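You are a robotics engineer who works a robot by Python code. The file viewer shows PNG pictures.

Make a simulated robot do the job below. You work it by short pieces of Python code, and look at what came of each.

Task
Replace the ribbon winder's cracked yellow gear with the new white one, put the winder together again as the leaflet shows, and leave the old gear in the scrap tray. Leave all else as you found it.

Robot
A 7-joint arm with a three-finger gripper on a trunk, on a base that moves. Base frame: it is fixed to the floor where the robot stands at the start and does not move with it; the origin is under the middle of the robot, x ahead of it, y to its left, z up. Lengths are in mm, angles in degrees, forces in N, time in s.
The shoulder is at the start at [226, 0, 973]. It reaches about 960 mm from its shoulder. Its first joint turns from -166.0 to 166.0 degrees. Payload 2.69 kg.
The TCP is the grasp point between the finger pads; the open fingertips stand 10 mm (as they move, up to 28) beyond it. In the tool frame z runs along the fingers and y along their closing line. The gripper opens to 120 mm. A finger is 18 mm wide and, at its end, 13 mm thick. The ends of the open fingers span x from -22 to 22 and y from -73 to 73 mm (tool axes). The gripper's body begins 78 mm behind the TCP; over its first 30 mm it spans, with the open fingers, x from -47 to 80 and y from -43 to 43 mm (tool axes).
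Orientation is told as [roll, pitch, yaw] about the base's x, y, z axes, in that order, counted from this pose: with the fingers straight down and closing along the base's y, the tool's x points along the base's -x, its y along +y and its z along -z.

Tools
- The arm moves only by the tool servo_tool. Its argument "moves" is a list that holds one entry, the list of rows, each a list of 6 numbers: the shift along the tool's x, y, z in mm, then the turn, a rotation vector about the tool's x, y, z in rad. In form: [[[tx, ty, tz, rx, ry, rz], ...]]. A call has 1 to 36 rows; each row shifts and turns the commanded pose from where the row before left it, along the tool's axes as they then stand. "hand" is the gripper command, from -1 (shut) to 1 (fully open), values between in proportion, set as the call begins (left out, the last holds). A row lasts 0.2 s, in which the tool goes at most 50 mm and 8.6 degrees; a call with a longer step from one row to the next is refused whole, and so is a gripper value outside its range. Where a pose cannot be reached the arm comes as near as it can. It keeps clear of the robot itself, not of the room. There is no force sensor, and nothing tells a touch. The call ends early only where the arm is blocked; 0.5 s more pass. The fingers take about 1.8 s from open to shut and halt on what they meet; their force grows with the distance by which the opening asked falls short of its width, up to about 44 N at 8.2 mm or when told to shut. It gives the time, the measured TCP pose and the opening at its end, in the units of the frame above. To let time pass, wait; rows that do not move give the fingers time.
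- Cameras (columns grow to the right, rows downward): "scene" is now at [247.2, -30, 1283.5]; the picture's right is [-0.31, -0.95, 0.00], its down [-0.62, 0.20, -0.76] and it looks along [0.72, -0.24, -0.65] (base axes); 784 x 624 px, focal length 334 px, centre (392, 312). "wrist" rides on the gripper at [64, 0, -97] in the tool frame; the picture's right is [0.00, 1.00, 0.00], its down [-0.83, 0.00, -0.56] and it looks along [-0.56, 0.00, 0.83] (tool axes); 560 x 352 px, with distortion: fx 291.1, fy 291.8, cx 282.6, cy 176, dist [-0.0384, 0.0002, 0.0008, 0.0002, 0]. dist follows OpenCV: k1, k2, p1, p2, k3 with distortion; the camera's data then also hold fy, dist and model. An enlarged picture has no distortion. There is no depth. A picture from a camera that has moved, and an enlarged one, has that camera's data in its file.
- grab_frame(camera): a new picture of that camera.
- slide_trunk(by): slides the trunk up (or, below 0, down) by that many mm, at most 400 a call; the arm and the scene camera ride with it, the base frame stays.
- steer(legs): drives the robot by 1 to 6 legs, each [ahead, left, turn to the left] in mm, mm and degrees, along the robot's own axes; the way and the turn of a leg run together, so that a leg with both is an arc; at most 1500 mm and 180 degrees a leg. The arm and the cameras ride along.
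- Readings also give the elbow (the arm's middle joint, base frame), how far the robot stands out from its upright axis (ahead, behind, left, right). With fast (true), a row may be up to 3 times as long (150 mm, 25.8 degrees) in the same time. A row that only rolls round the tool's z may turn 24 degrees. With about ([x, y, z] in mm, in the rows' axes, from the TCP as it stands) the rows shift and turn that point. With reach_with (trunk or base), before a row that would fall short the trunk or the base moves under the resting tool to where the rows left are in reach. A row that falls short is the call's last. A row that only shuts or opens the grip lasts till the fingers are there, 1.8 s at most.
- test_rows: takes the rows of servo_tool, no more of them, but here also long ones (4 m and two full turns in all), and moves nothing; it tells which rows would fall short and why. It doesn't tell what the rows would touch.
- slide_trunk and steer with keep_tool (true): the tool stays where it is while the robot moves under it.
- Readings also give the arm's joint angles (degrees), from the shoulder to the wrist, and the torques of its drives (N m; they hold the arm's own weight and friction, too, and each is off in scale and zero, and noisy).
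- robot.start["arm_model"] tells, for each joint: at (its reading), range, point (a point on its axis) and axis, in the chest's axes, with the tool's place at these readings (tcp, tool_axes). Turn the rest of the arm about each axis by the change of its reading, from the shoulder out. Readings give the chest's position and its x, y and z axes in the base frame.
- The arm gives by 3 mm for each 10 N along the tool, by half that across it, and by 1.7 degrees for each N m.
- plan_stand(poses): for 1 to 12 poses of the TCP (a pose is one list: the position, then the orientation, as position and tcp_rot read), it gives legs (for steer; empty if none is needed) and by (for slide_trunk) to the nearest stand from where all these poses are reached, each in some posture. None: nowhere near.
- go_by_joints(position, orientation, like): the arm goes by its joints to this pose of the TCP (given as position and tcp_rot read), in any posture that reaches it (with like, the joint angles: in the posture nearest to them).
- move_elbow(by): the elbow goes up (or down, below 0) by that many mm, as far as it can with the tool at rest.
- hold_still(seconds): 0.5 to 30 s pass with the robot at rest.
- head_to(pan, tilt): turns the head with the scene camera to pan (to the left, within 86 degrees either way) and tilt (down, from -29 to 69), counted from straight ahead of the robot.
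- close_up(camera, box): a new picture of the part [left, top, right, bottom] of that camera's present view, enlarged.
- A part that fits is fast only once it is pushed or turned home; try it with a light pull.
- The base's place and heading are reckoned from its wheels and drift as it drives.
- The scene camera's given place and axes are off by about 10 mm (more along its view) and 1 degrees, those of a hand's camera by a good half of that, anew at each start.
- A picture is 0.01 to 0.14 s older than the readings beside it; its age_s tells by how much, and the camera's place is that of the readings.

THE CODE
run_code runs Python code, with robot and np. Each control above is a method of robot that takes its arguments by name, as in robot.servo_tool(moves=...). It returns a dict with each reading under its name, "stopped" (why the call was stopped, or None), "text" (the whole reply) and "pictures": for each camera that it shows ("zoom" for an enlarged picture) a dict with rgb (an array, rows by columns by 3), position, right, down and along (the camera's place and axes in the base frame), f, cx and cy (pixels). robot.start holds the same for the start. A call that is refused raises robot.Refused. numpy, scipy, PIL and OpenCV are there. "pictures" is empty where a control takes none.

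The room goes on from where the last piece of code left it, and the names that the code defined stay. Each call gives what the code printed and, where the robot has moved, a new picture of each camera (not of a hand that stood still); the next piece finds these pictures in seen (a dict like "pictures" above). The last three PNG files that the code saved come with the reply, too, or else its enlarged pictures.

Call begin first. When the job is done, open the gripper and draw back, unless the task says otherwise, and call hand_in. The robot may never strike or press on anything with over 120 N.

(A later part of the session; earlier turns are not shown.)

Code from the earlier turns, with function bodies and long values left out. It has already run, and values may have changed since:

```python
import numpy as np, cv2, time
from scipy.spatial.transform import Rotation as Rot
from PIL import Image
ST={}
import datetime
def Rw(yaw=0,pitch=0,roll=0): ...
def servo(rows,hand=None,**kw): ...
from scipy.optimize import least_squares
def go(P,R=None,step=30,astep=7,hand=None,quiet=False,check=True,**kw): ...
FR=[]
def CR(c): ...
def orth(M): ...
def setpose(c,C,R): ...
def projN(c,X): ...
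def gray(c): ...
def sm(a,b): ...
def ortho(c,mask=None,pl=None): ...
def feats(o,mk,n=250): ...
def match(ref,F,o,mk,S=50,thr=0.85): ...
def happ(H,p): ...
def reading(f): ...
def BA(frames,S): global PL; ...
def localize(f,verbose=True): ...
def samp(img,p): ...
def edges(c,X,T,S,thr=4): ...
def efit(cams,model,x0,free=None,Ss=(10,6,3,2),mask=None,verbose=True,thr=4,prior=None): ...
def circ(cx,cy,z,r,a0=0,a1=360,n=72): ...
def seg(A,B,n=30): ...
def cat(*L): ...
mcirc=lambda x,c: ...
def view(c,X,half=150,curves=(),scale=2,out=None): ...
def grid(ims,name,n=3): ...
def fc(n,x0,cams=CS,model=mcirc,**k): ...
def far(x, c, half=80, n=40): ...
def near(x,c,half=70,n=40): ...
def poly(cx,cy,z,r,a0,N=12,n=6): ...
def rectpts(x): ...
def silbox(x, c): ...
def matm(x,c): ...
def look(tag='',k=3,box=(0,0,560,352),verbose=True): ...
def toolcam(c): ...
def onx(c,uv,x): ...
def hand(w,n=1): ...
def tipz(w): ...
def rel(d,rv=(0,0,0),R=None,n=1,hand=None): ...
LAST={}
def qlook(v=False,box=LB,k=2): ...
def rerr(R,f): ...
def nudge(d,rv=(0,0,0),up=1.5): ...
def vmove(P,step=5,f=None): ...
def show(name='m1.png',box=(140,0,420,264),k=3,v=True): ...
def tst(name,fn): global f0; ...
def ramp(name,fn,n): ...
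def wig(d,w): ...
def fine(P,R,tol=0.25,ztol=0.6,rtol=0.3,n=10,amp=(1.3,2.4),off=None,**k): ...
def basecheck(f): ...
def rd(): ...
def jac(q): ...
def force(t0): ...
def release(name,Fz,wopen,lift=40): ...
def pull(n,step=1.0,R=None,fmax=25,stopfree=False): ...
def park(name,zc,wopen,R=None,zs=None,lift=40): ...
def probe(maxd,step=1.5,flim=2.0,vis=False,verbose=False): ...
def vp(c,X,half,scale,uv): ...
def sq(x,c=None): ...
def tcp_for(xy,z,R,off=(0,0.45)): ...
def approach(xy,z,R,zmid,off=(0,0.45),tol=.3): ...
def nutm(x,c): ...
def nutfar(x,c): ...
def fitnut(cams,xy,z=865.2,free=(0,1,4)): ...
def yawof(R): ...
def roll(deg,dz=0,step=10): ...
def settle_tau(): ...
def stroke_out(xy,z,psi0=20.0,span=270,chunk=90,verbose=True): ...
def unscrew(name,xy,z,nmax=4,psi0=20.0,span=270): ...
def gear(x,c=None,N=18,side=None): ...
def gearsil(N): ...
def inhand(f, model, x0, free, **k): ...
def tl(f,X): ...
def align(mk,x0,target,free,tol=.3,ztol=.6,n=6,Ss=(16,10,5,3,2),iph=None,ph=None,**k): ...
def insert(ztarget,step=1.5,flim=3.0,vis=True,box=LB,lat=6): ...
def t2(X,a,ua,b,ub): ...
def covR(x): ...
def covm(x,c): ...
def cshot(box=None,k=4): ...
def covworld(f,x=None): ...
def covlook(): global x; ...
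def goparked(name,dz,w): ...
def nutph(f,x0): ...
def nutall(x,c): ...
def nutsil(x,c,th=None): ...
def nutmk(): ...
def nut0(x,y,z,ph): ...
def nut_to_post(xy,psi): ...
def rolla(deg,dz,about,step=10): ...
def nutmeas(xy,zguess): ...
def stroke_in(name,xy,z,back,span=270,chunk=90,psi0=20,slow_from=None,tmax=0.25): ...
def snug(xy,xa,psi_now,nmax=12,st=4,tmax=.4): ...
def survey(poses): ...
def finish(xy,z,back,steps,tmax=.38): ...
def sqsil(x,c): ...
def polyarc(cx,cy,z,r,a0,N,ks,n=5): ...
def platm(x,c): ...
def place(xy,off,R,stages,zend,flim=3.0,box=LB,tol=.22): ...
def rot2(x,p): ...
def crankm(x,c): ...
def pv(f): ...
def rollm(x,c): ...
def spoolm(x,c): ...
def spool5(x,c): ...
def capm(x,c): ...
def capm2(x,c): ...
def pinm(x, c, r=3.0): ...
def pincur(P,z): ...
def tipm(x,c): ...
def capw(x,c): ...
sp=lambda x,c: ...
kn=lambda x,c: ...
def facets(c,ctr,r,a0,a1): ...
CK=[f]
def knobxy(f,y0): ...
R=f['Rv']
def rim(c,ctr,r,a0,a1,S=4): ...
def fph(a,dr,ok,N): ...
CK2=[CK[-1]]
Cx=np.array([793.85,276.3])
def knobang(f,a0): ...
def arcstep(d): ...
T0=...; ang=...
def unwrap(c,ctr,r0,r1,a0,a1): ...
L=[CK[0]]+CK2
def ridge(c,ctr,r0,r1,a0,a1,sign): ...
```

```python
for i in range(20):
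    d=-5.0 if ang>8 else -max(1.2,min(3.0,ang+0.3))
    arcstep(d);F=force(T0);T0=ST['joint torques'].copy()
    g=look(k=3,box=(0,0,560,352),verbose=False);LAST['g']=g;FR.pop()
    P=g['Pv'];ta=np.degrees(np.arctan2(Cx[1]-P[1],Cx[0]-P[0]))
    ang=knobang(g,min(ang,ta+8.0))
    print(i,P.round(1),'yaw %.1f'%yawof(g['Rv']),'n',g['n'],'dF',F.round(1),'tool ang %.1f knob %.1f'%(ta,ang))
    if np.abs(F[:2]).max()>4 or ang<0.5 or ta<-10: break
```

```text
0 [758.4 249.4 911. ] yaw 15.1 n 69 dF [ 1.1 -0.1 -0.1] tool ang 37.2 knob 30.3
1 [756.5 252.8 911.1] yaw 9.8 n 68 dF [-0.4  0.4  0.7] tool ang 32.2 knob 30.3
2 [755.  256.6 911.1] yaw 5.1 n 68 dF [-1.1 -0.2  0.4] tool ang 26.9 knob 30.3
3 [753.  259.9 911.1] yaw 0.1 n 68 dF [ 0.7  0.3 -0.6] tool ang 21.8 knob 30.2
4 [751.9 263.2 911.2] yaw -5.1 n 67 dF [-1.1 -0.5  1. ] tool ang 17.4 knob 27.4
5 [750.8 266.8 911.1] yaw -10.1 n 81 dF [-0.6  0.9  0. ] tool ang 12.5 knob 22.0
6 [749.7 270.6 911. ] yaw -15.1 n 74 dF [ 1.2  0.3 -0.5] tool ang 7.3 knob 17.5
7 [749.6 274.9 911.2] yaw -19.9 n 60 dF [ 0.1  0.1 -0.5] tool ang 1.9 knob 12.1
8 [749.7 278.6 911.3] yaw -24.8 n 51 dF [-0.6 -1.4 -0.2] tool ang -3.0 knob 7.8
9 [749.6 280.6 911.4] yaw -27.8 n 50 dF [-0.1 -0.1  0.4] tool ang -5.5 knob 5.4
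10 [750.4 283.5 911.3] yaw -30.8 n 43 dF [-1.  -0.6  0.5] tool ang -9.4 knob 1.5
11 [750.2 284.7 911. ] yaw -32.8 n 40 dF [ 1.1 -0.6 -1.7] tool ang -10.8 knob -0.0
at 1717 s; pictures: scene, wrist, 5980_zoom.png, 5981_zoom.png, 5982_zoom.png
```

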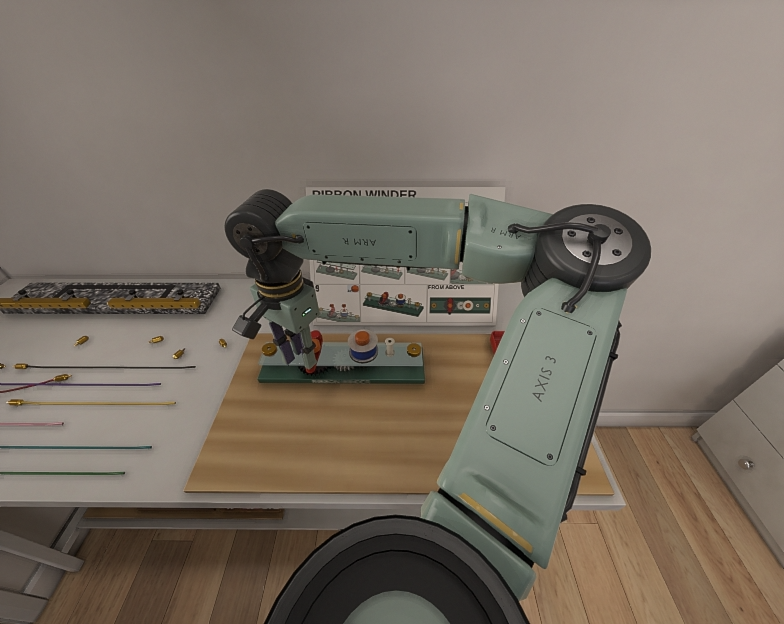

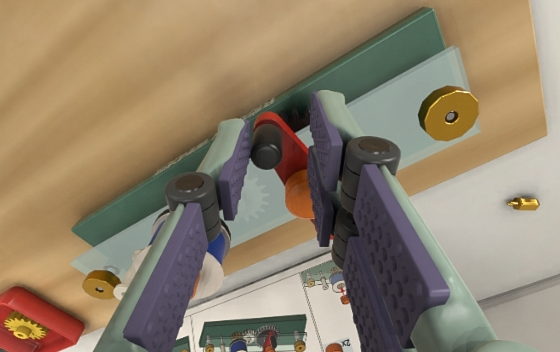

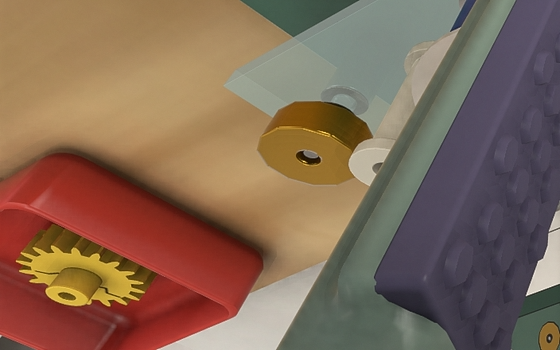

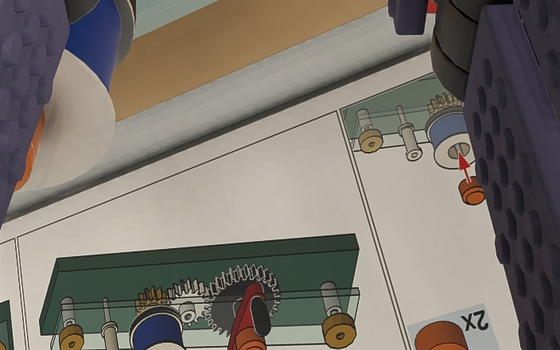

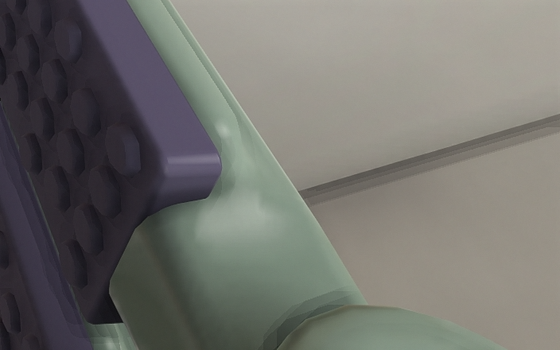

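```python
servo([[0,-4,0,0,0,0]])
rel([0,0,48],n=6)
fs=survey([([760,321,955],Rw(0)),([740,200,961],Rw(0)),([761,100,952],Rw(0)),([799,221,980],Rw(0,14)),([771,250,960],Rw(-35)),([770,119,961],Rw(35)),([790,-120,950],Rw(0)),([701,200,984],Rw(0,-12))])
new=[q['c'] for q in fs[:6]];old=[FR[i]['c'] for i in (3,1,2,4,7,5)]
rl=lambda x,c: cat(far([x[0],x[1],x[2],8.93],c,80,30),circ(x[0],x[1],x[2],3.29,n=30))
for nm,mod,xo,xn in [('capS',capw,[792.1,181.2,902.4],[793.4,181.3,902]),('capC',capw,[792.45,276.0,880.4],[793.9,276.3,880.4]),('spool',sp,[792.1,181,886.7],[793.5,180.7,886.7]),('roller',rl,[791.9,130.4,885.4],[792.9,130.6,885.4]),('knob',kn,[751,276,889.3,7.1],[752.4,276.4,889.3,7.1])]:
    print(nm);efit(old,mod,xo,Ss=(8,5,3,2),thr=3);efit(new,mod,xn,Ss=(8,5,3,2),thr=3)
Image.fromarray(np.vstack([FR[0]['c']['rgb'][150:750],fs[7]['c']['rgb'][150:750]])[::-1,::-1]).save('m1.png')
Image.fromarray(fs[6]['c']['rgb'][::-1,::-1]).resize((1120,704)).save('m2.png')
```

```text
capS
   fit [792.08 181.21 902.49] inl 458/489 of 720 rms 0.30
   fit [793.47 181.28 901.85] inl 449/478 of 720 rms 0.31
capC
   fit [792.48 275.98 880.4 ] inl 393/466 of 720 rms 0.43
   fit [793.88 276.29 880.46] inl 371/457 of 720 rms 0.43
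spool
   fit [792.13 181.01 886.65] inl 282/327 of 480 rms 0.34
   fit [794.38 180.98 886.63] inl 266/312 of 480 rms 0.35
roller
   fit [791.81 130.34 885.45] inl 265/273 of 360 rms 0.24
   fit [792.95 130.6  885.35] inl 263/267 of 360 rms 0.25
knob
   fit [750.63 276.22 889.18   7.11] inl 140/145 of 240 rms 0.28
   fit [752.46 275.52 889.23   7.1 ] inl 128/135 of 240 rms 0.25
at 1738 s; pictures: scene, wrist, m1.png, m2.png
```

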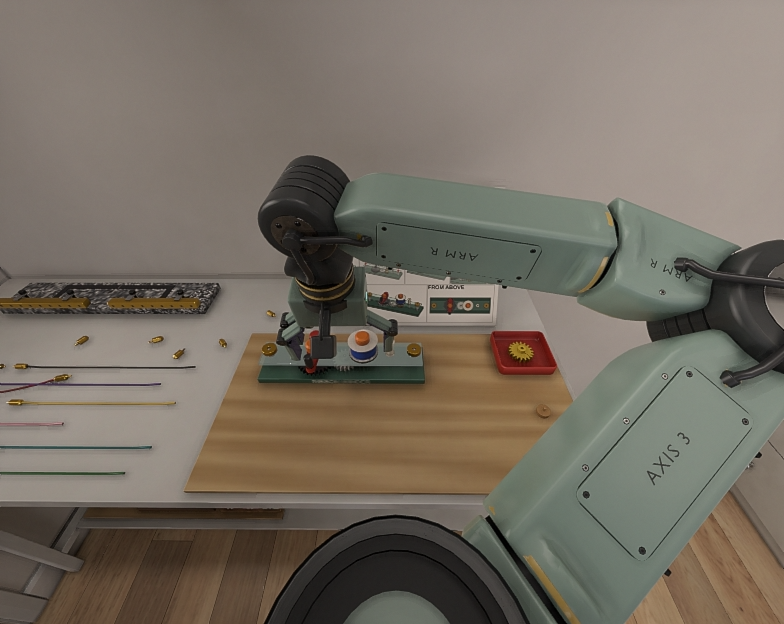

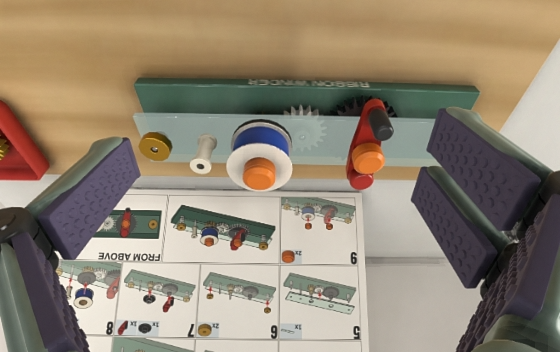

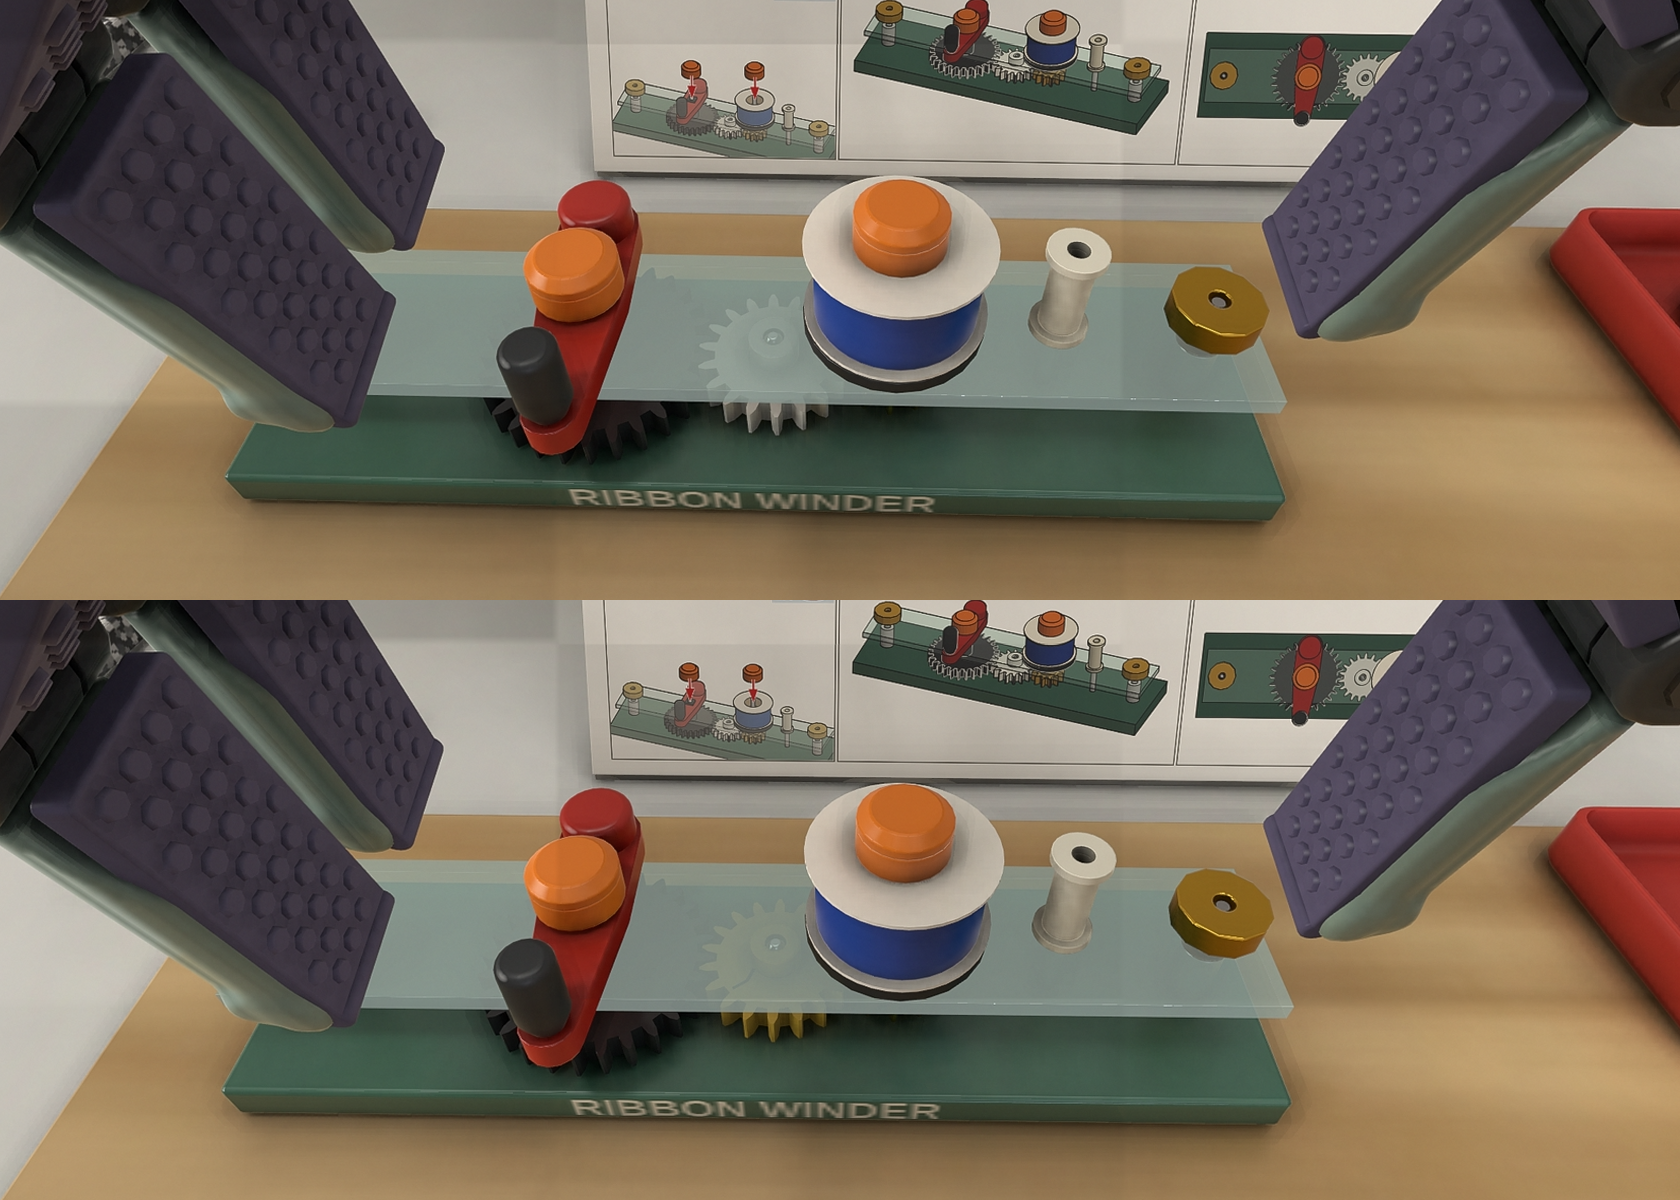

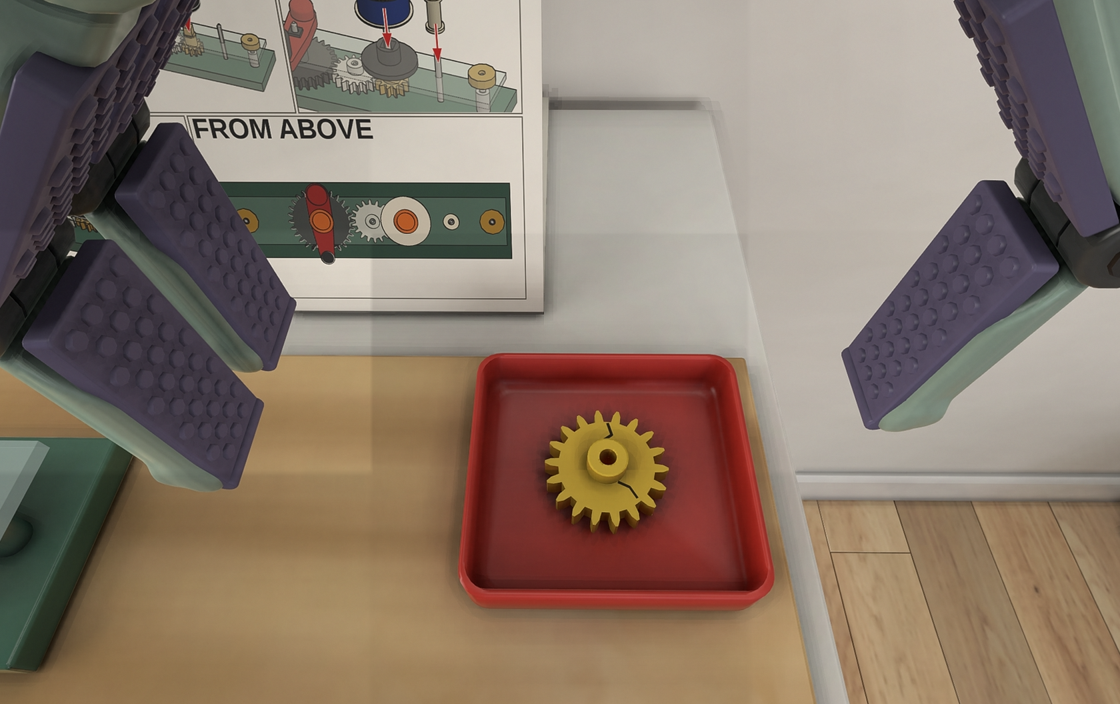

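```python
go([720,100,1040],Rw(0),hand=1,quiet=True)
go([720,-170,1080],Rw(0),hand=1)
r=robot.hold_still(seconds=2)
s=robot.grab_frame(camera='scene')['pictures']['scene']
z=robot.close_up(camera='scene',box=[180,270,600,500])['pictures']['zoom']
print(s['position'],ST['width'])
Image.fromarray(np.hstack([robot.start['pictures']['scene']['rgb'],s['rgb']])).save('m1.png')
Image.fromarray(z['rgb']).save('m2.png')
print(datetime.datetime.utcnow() if hasattr(datetime,'datetime') else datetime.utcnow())
```

```text
t 1741.4 W [ 719.85 -168.96 1078.9 ] rpy [-0.1 -0.3  0.3] w 119.9 q [  91.   109.1  -63.7   94.9  -67.   112.8 -167.1]
[ 410.7  -28.3 1336.9] 119.9
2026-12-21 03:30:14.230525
at 1743 s; pictures: scene, wrist, m1.png, m2.png
```

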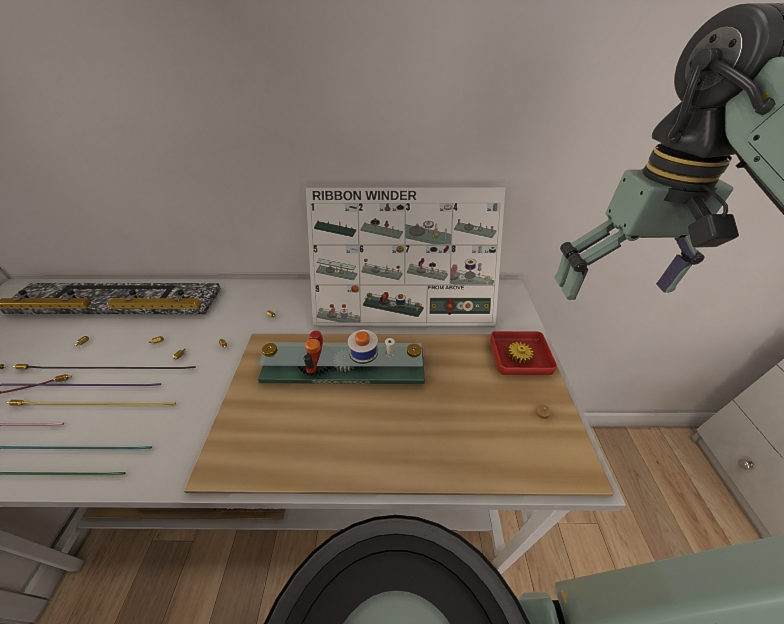

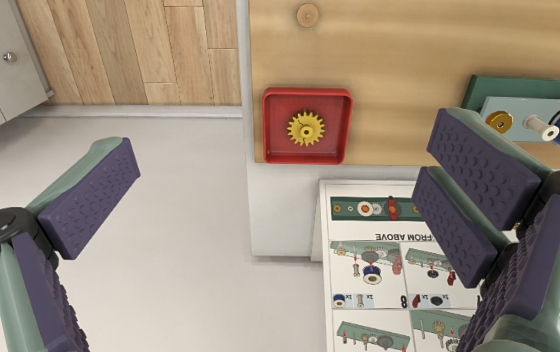

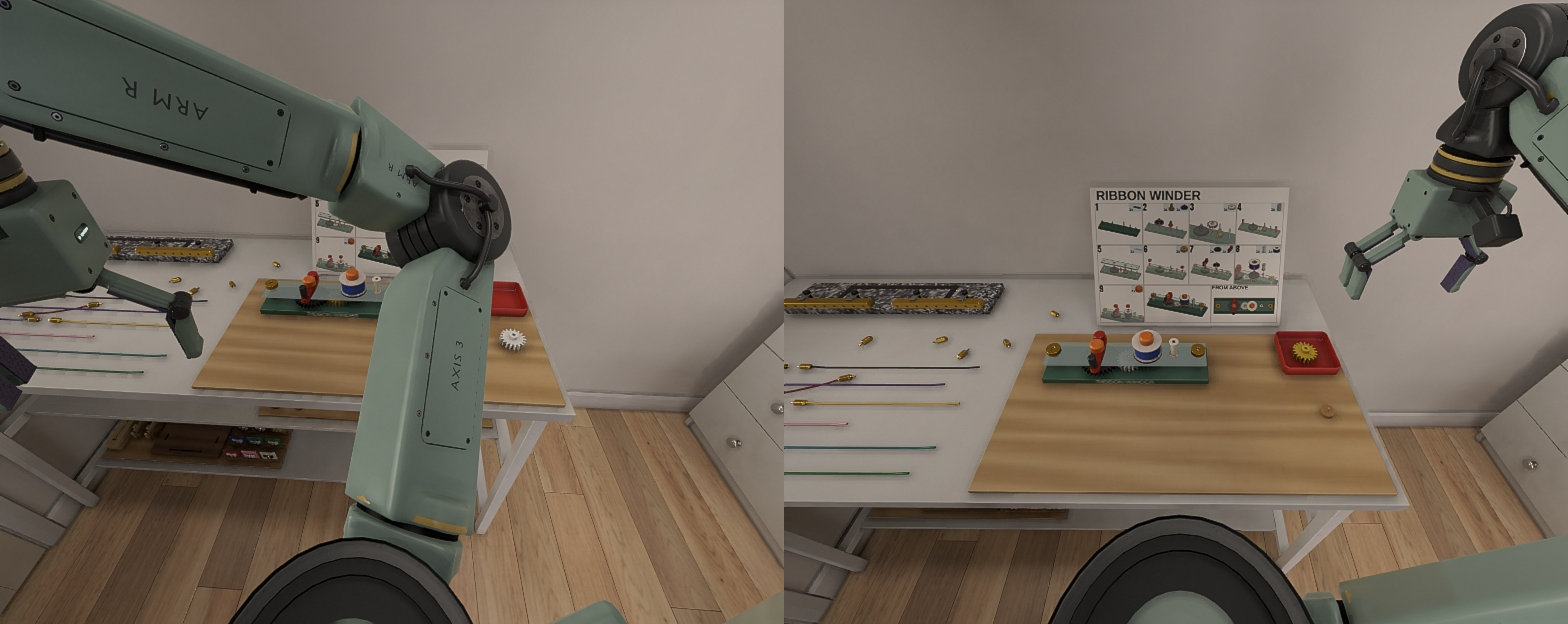

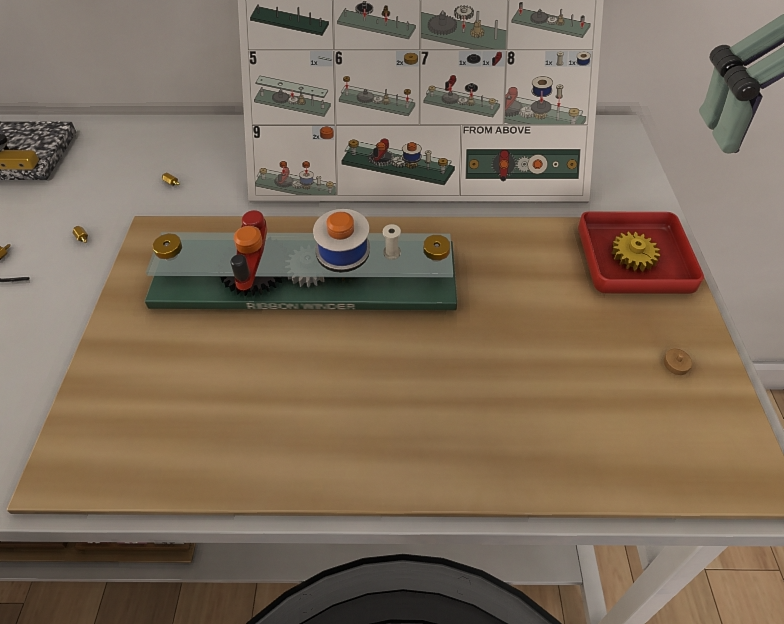

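Request:
hand_in()

```text
Handed in.
```

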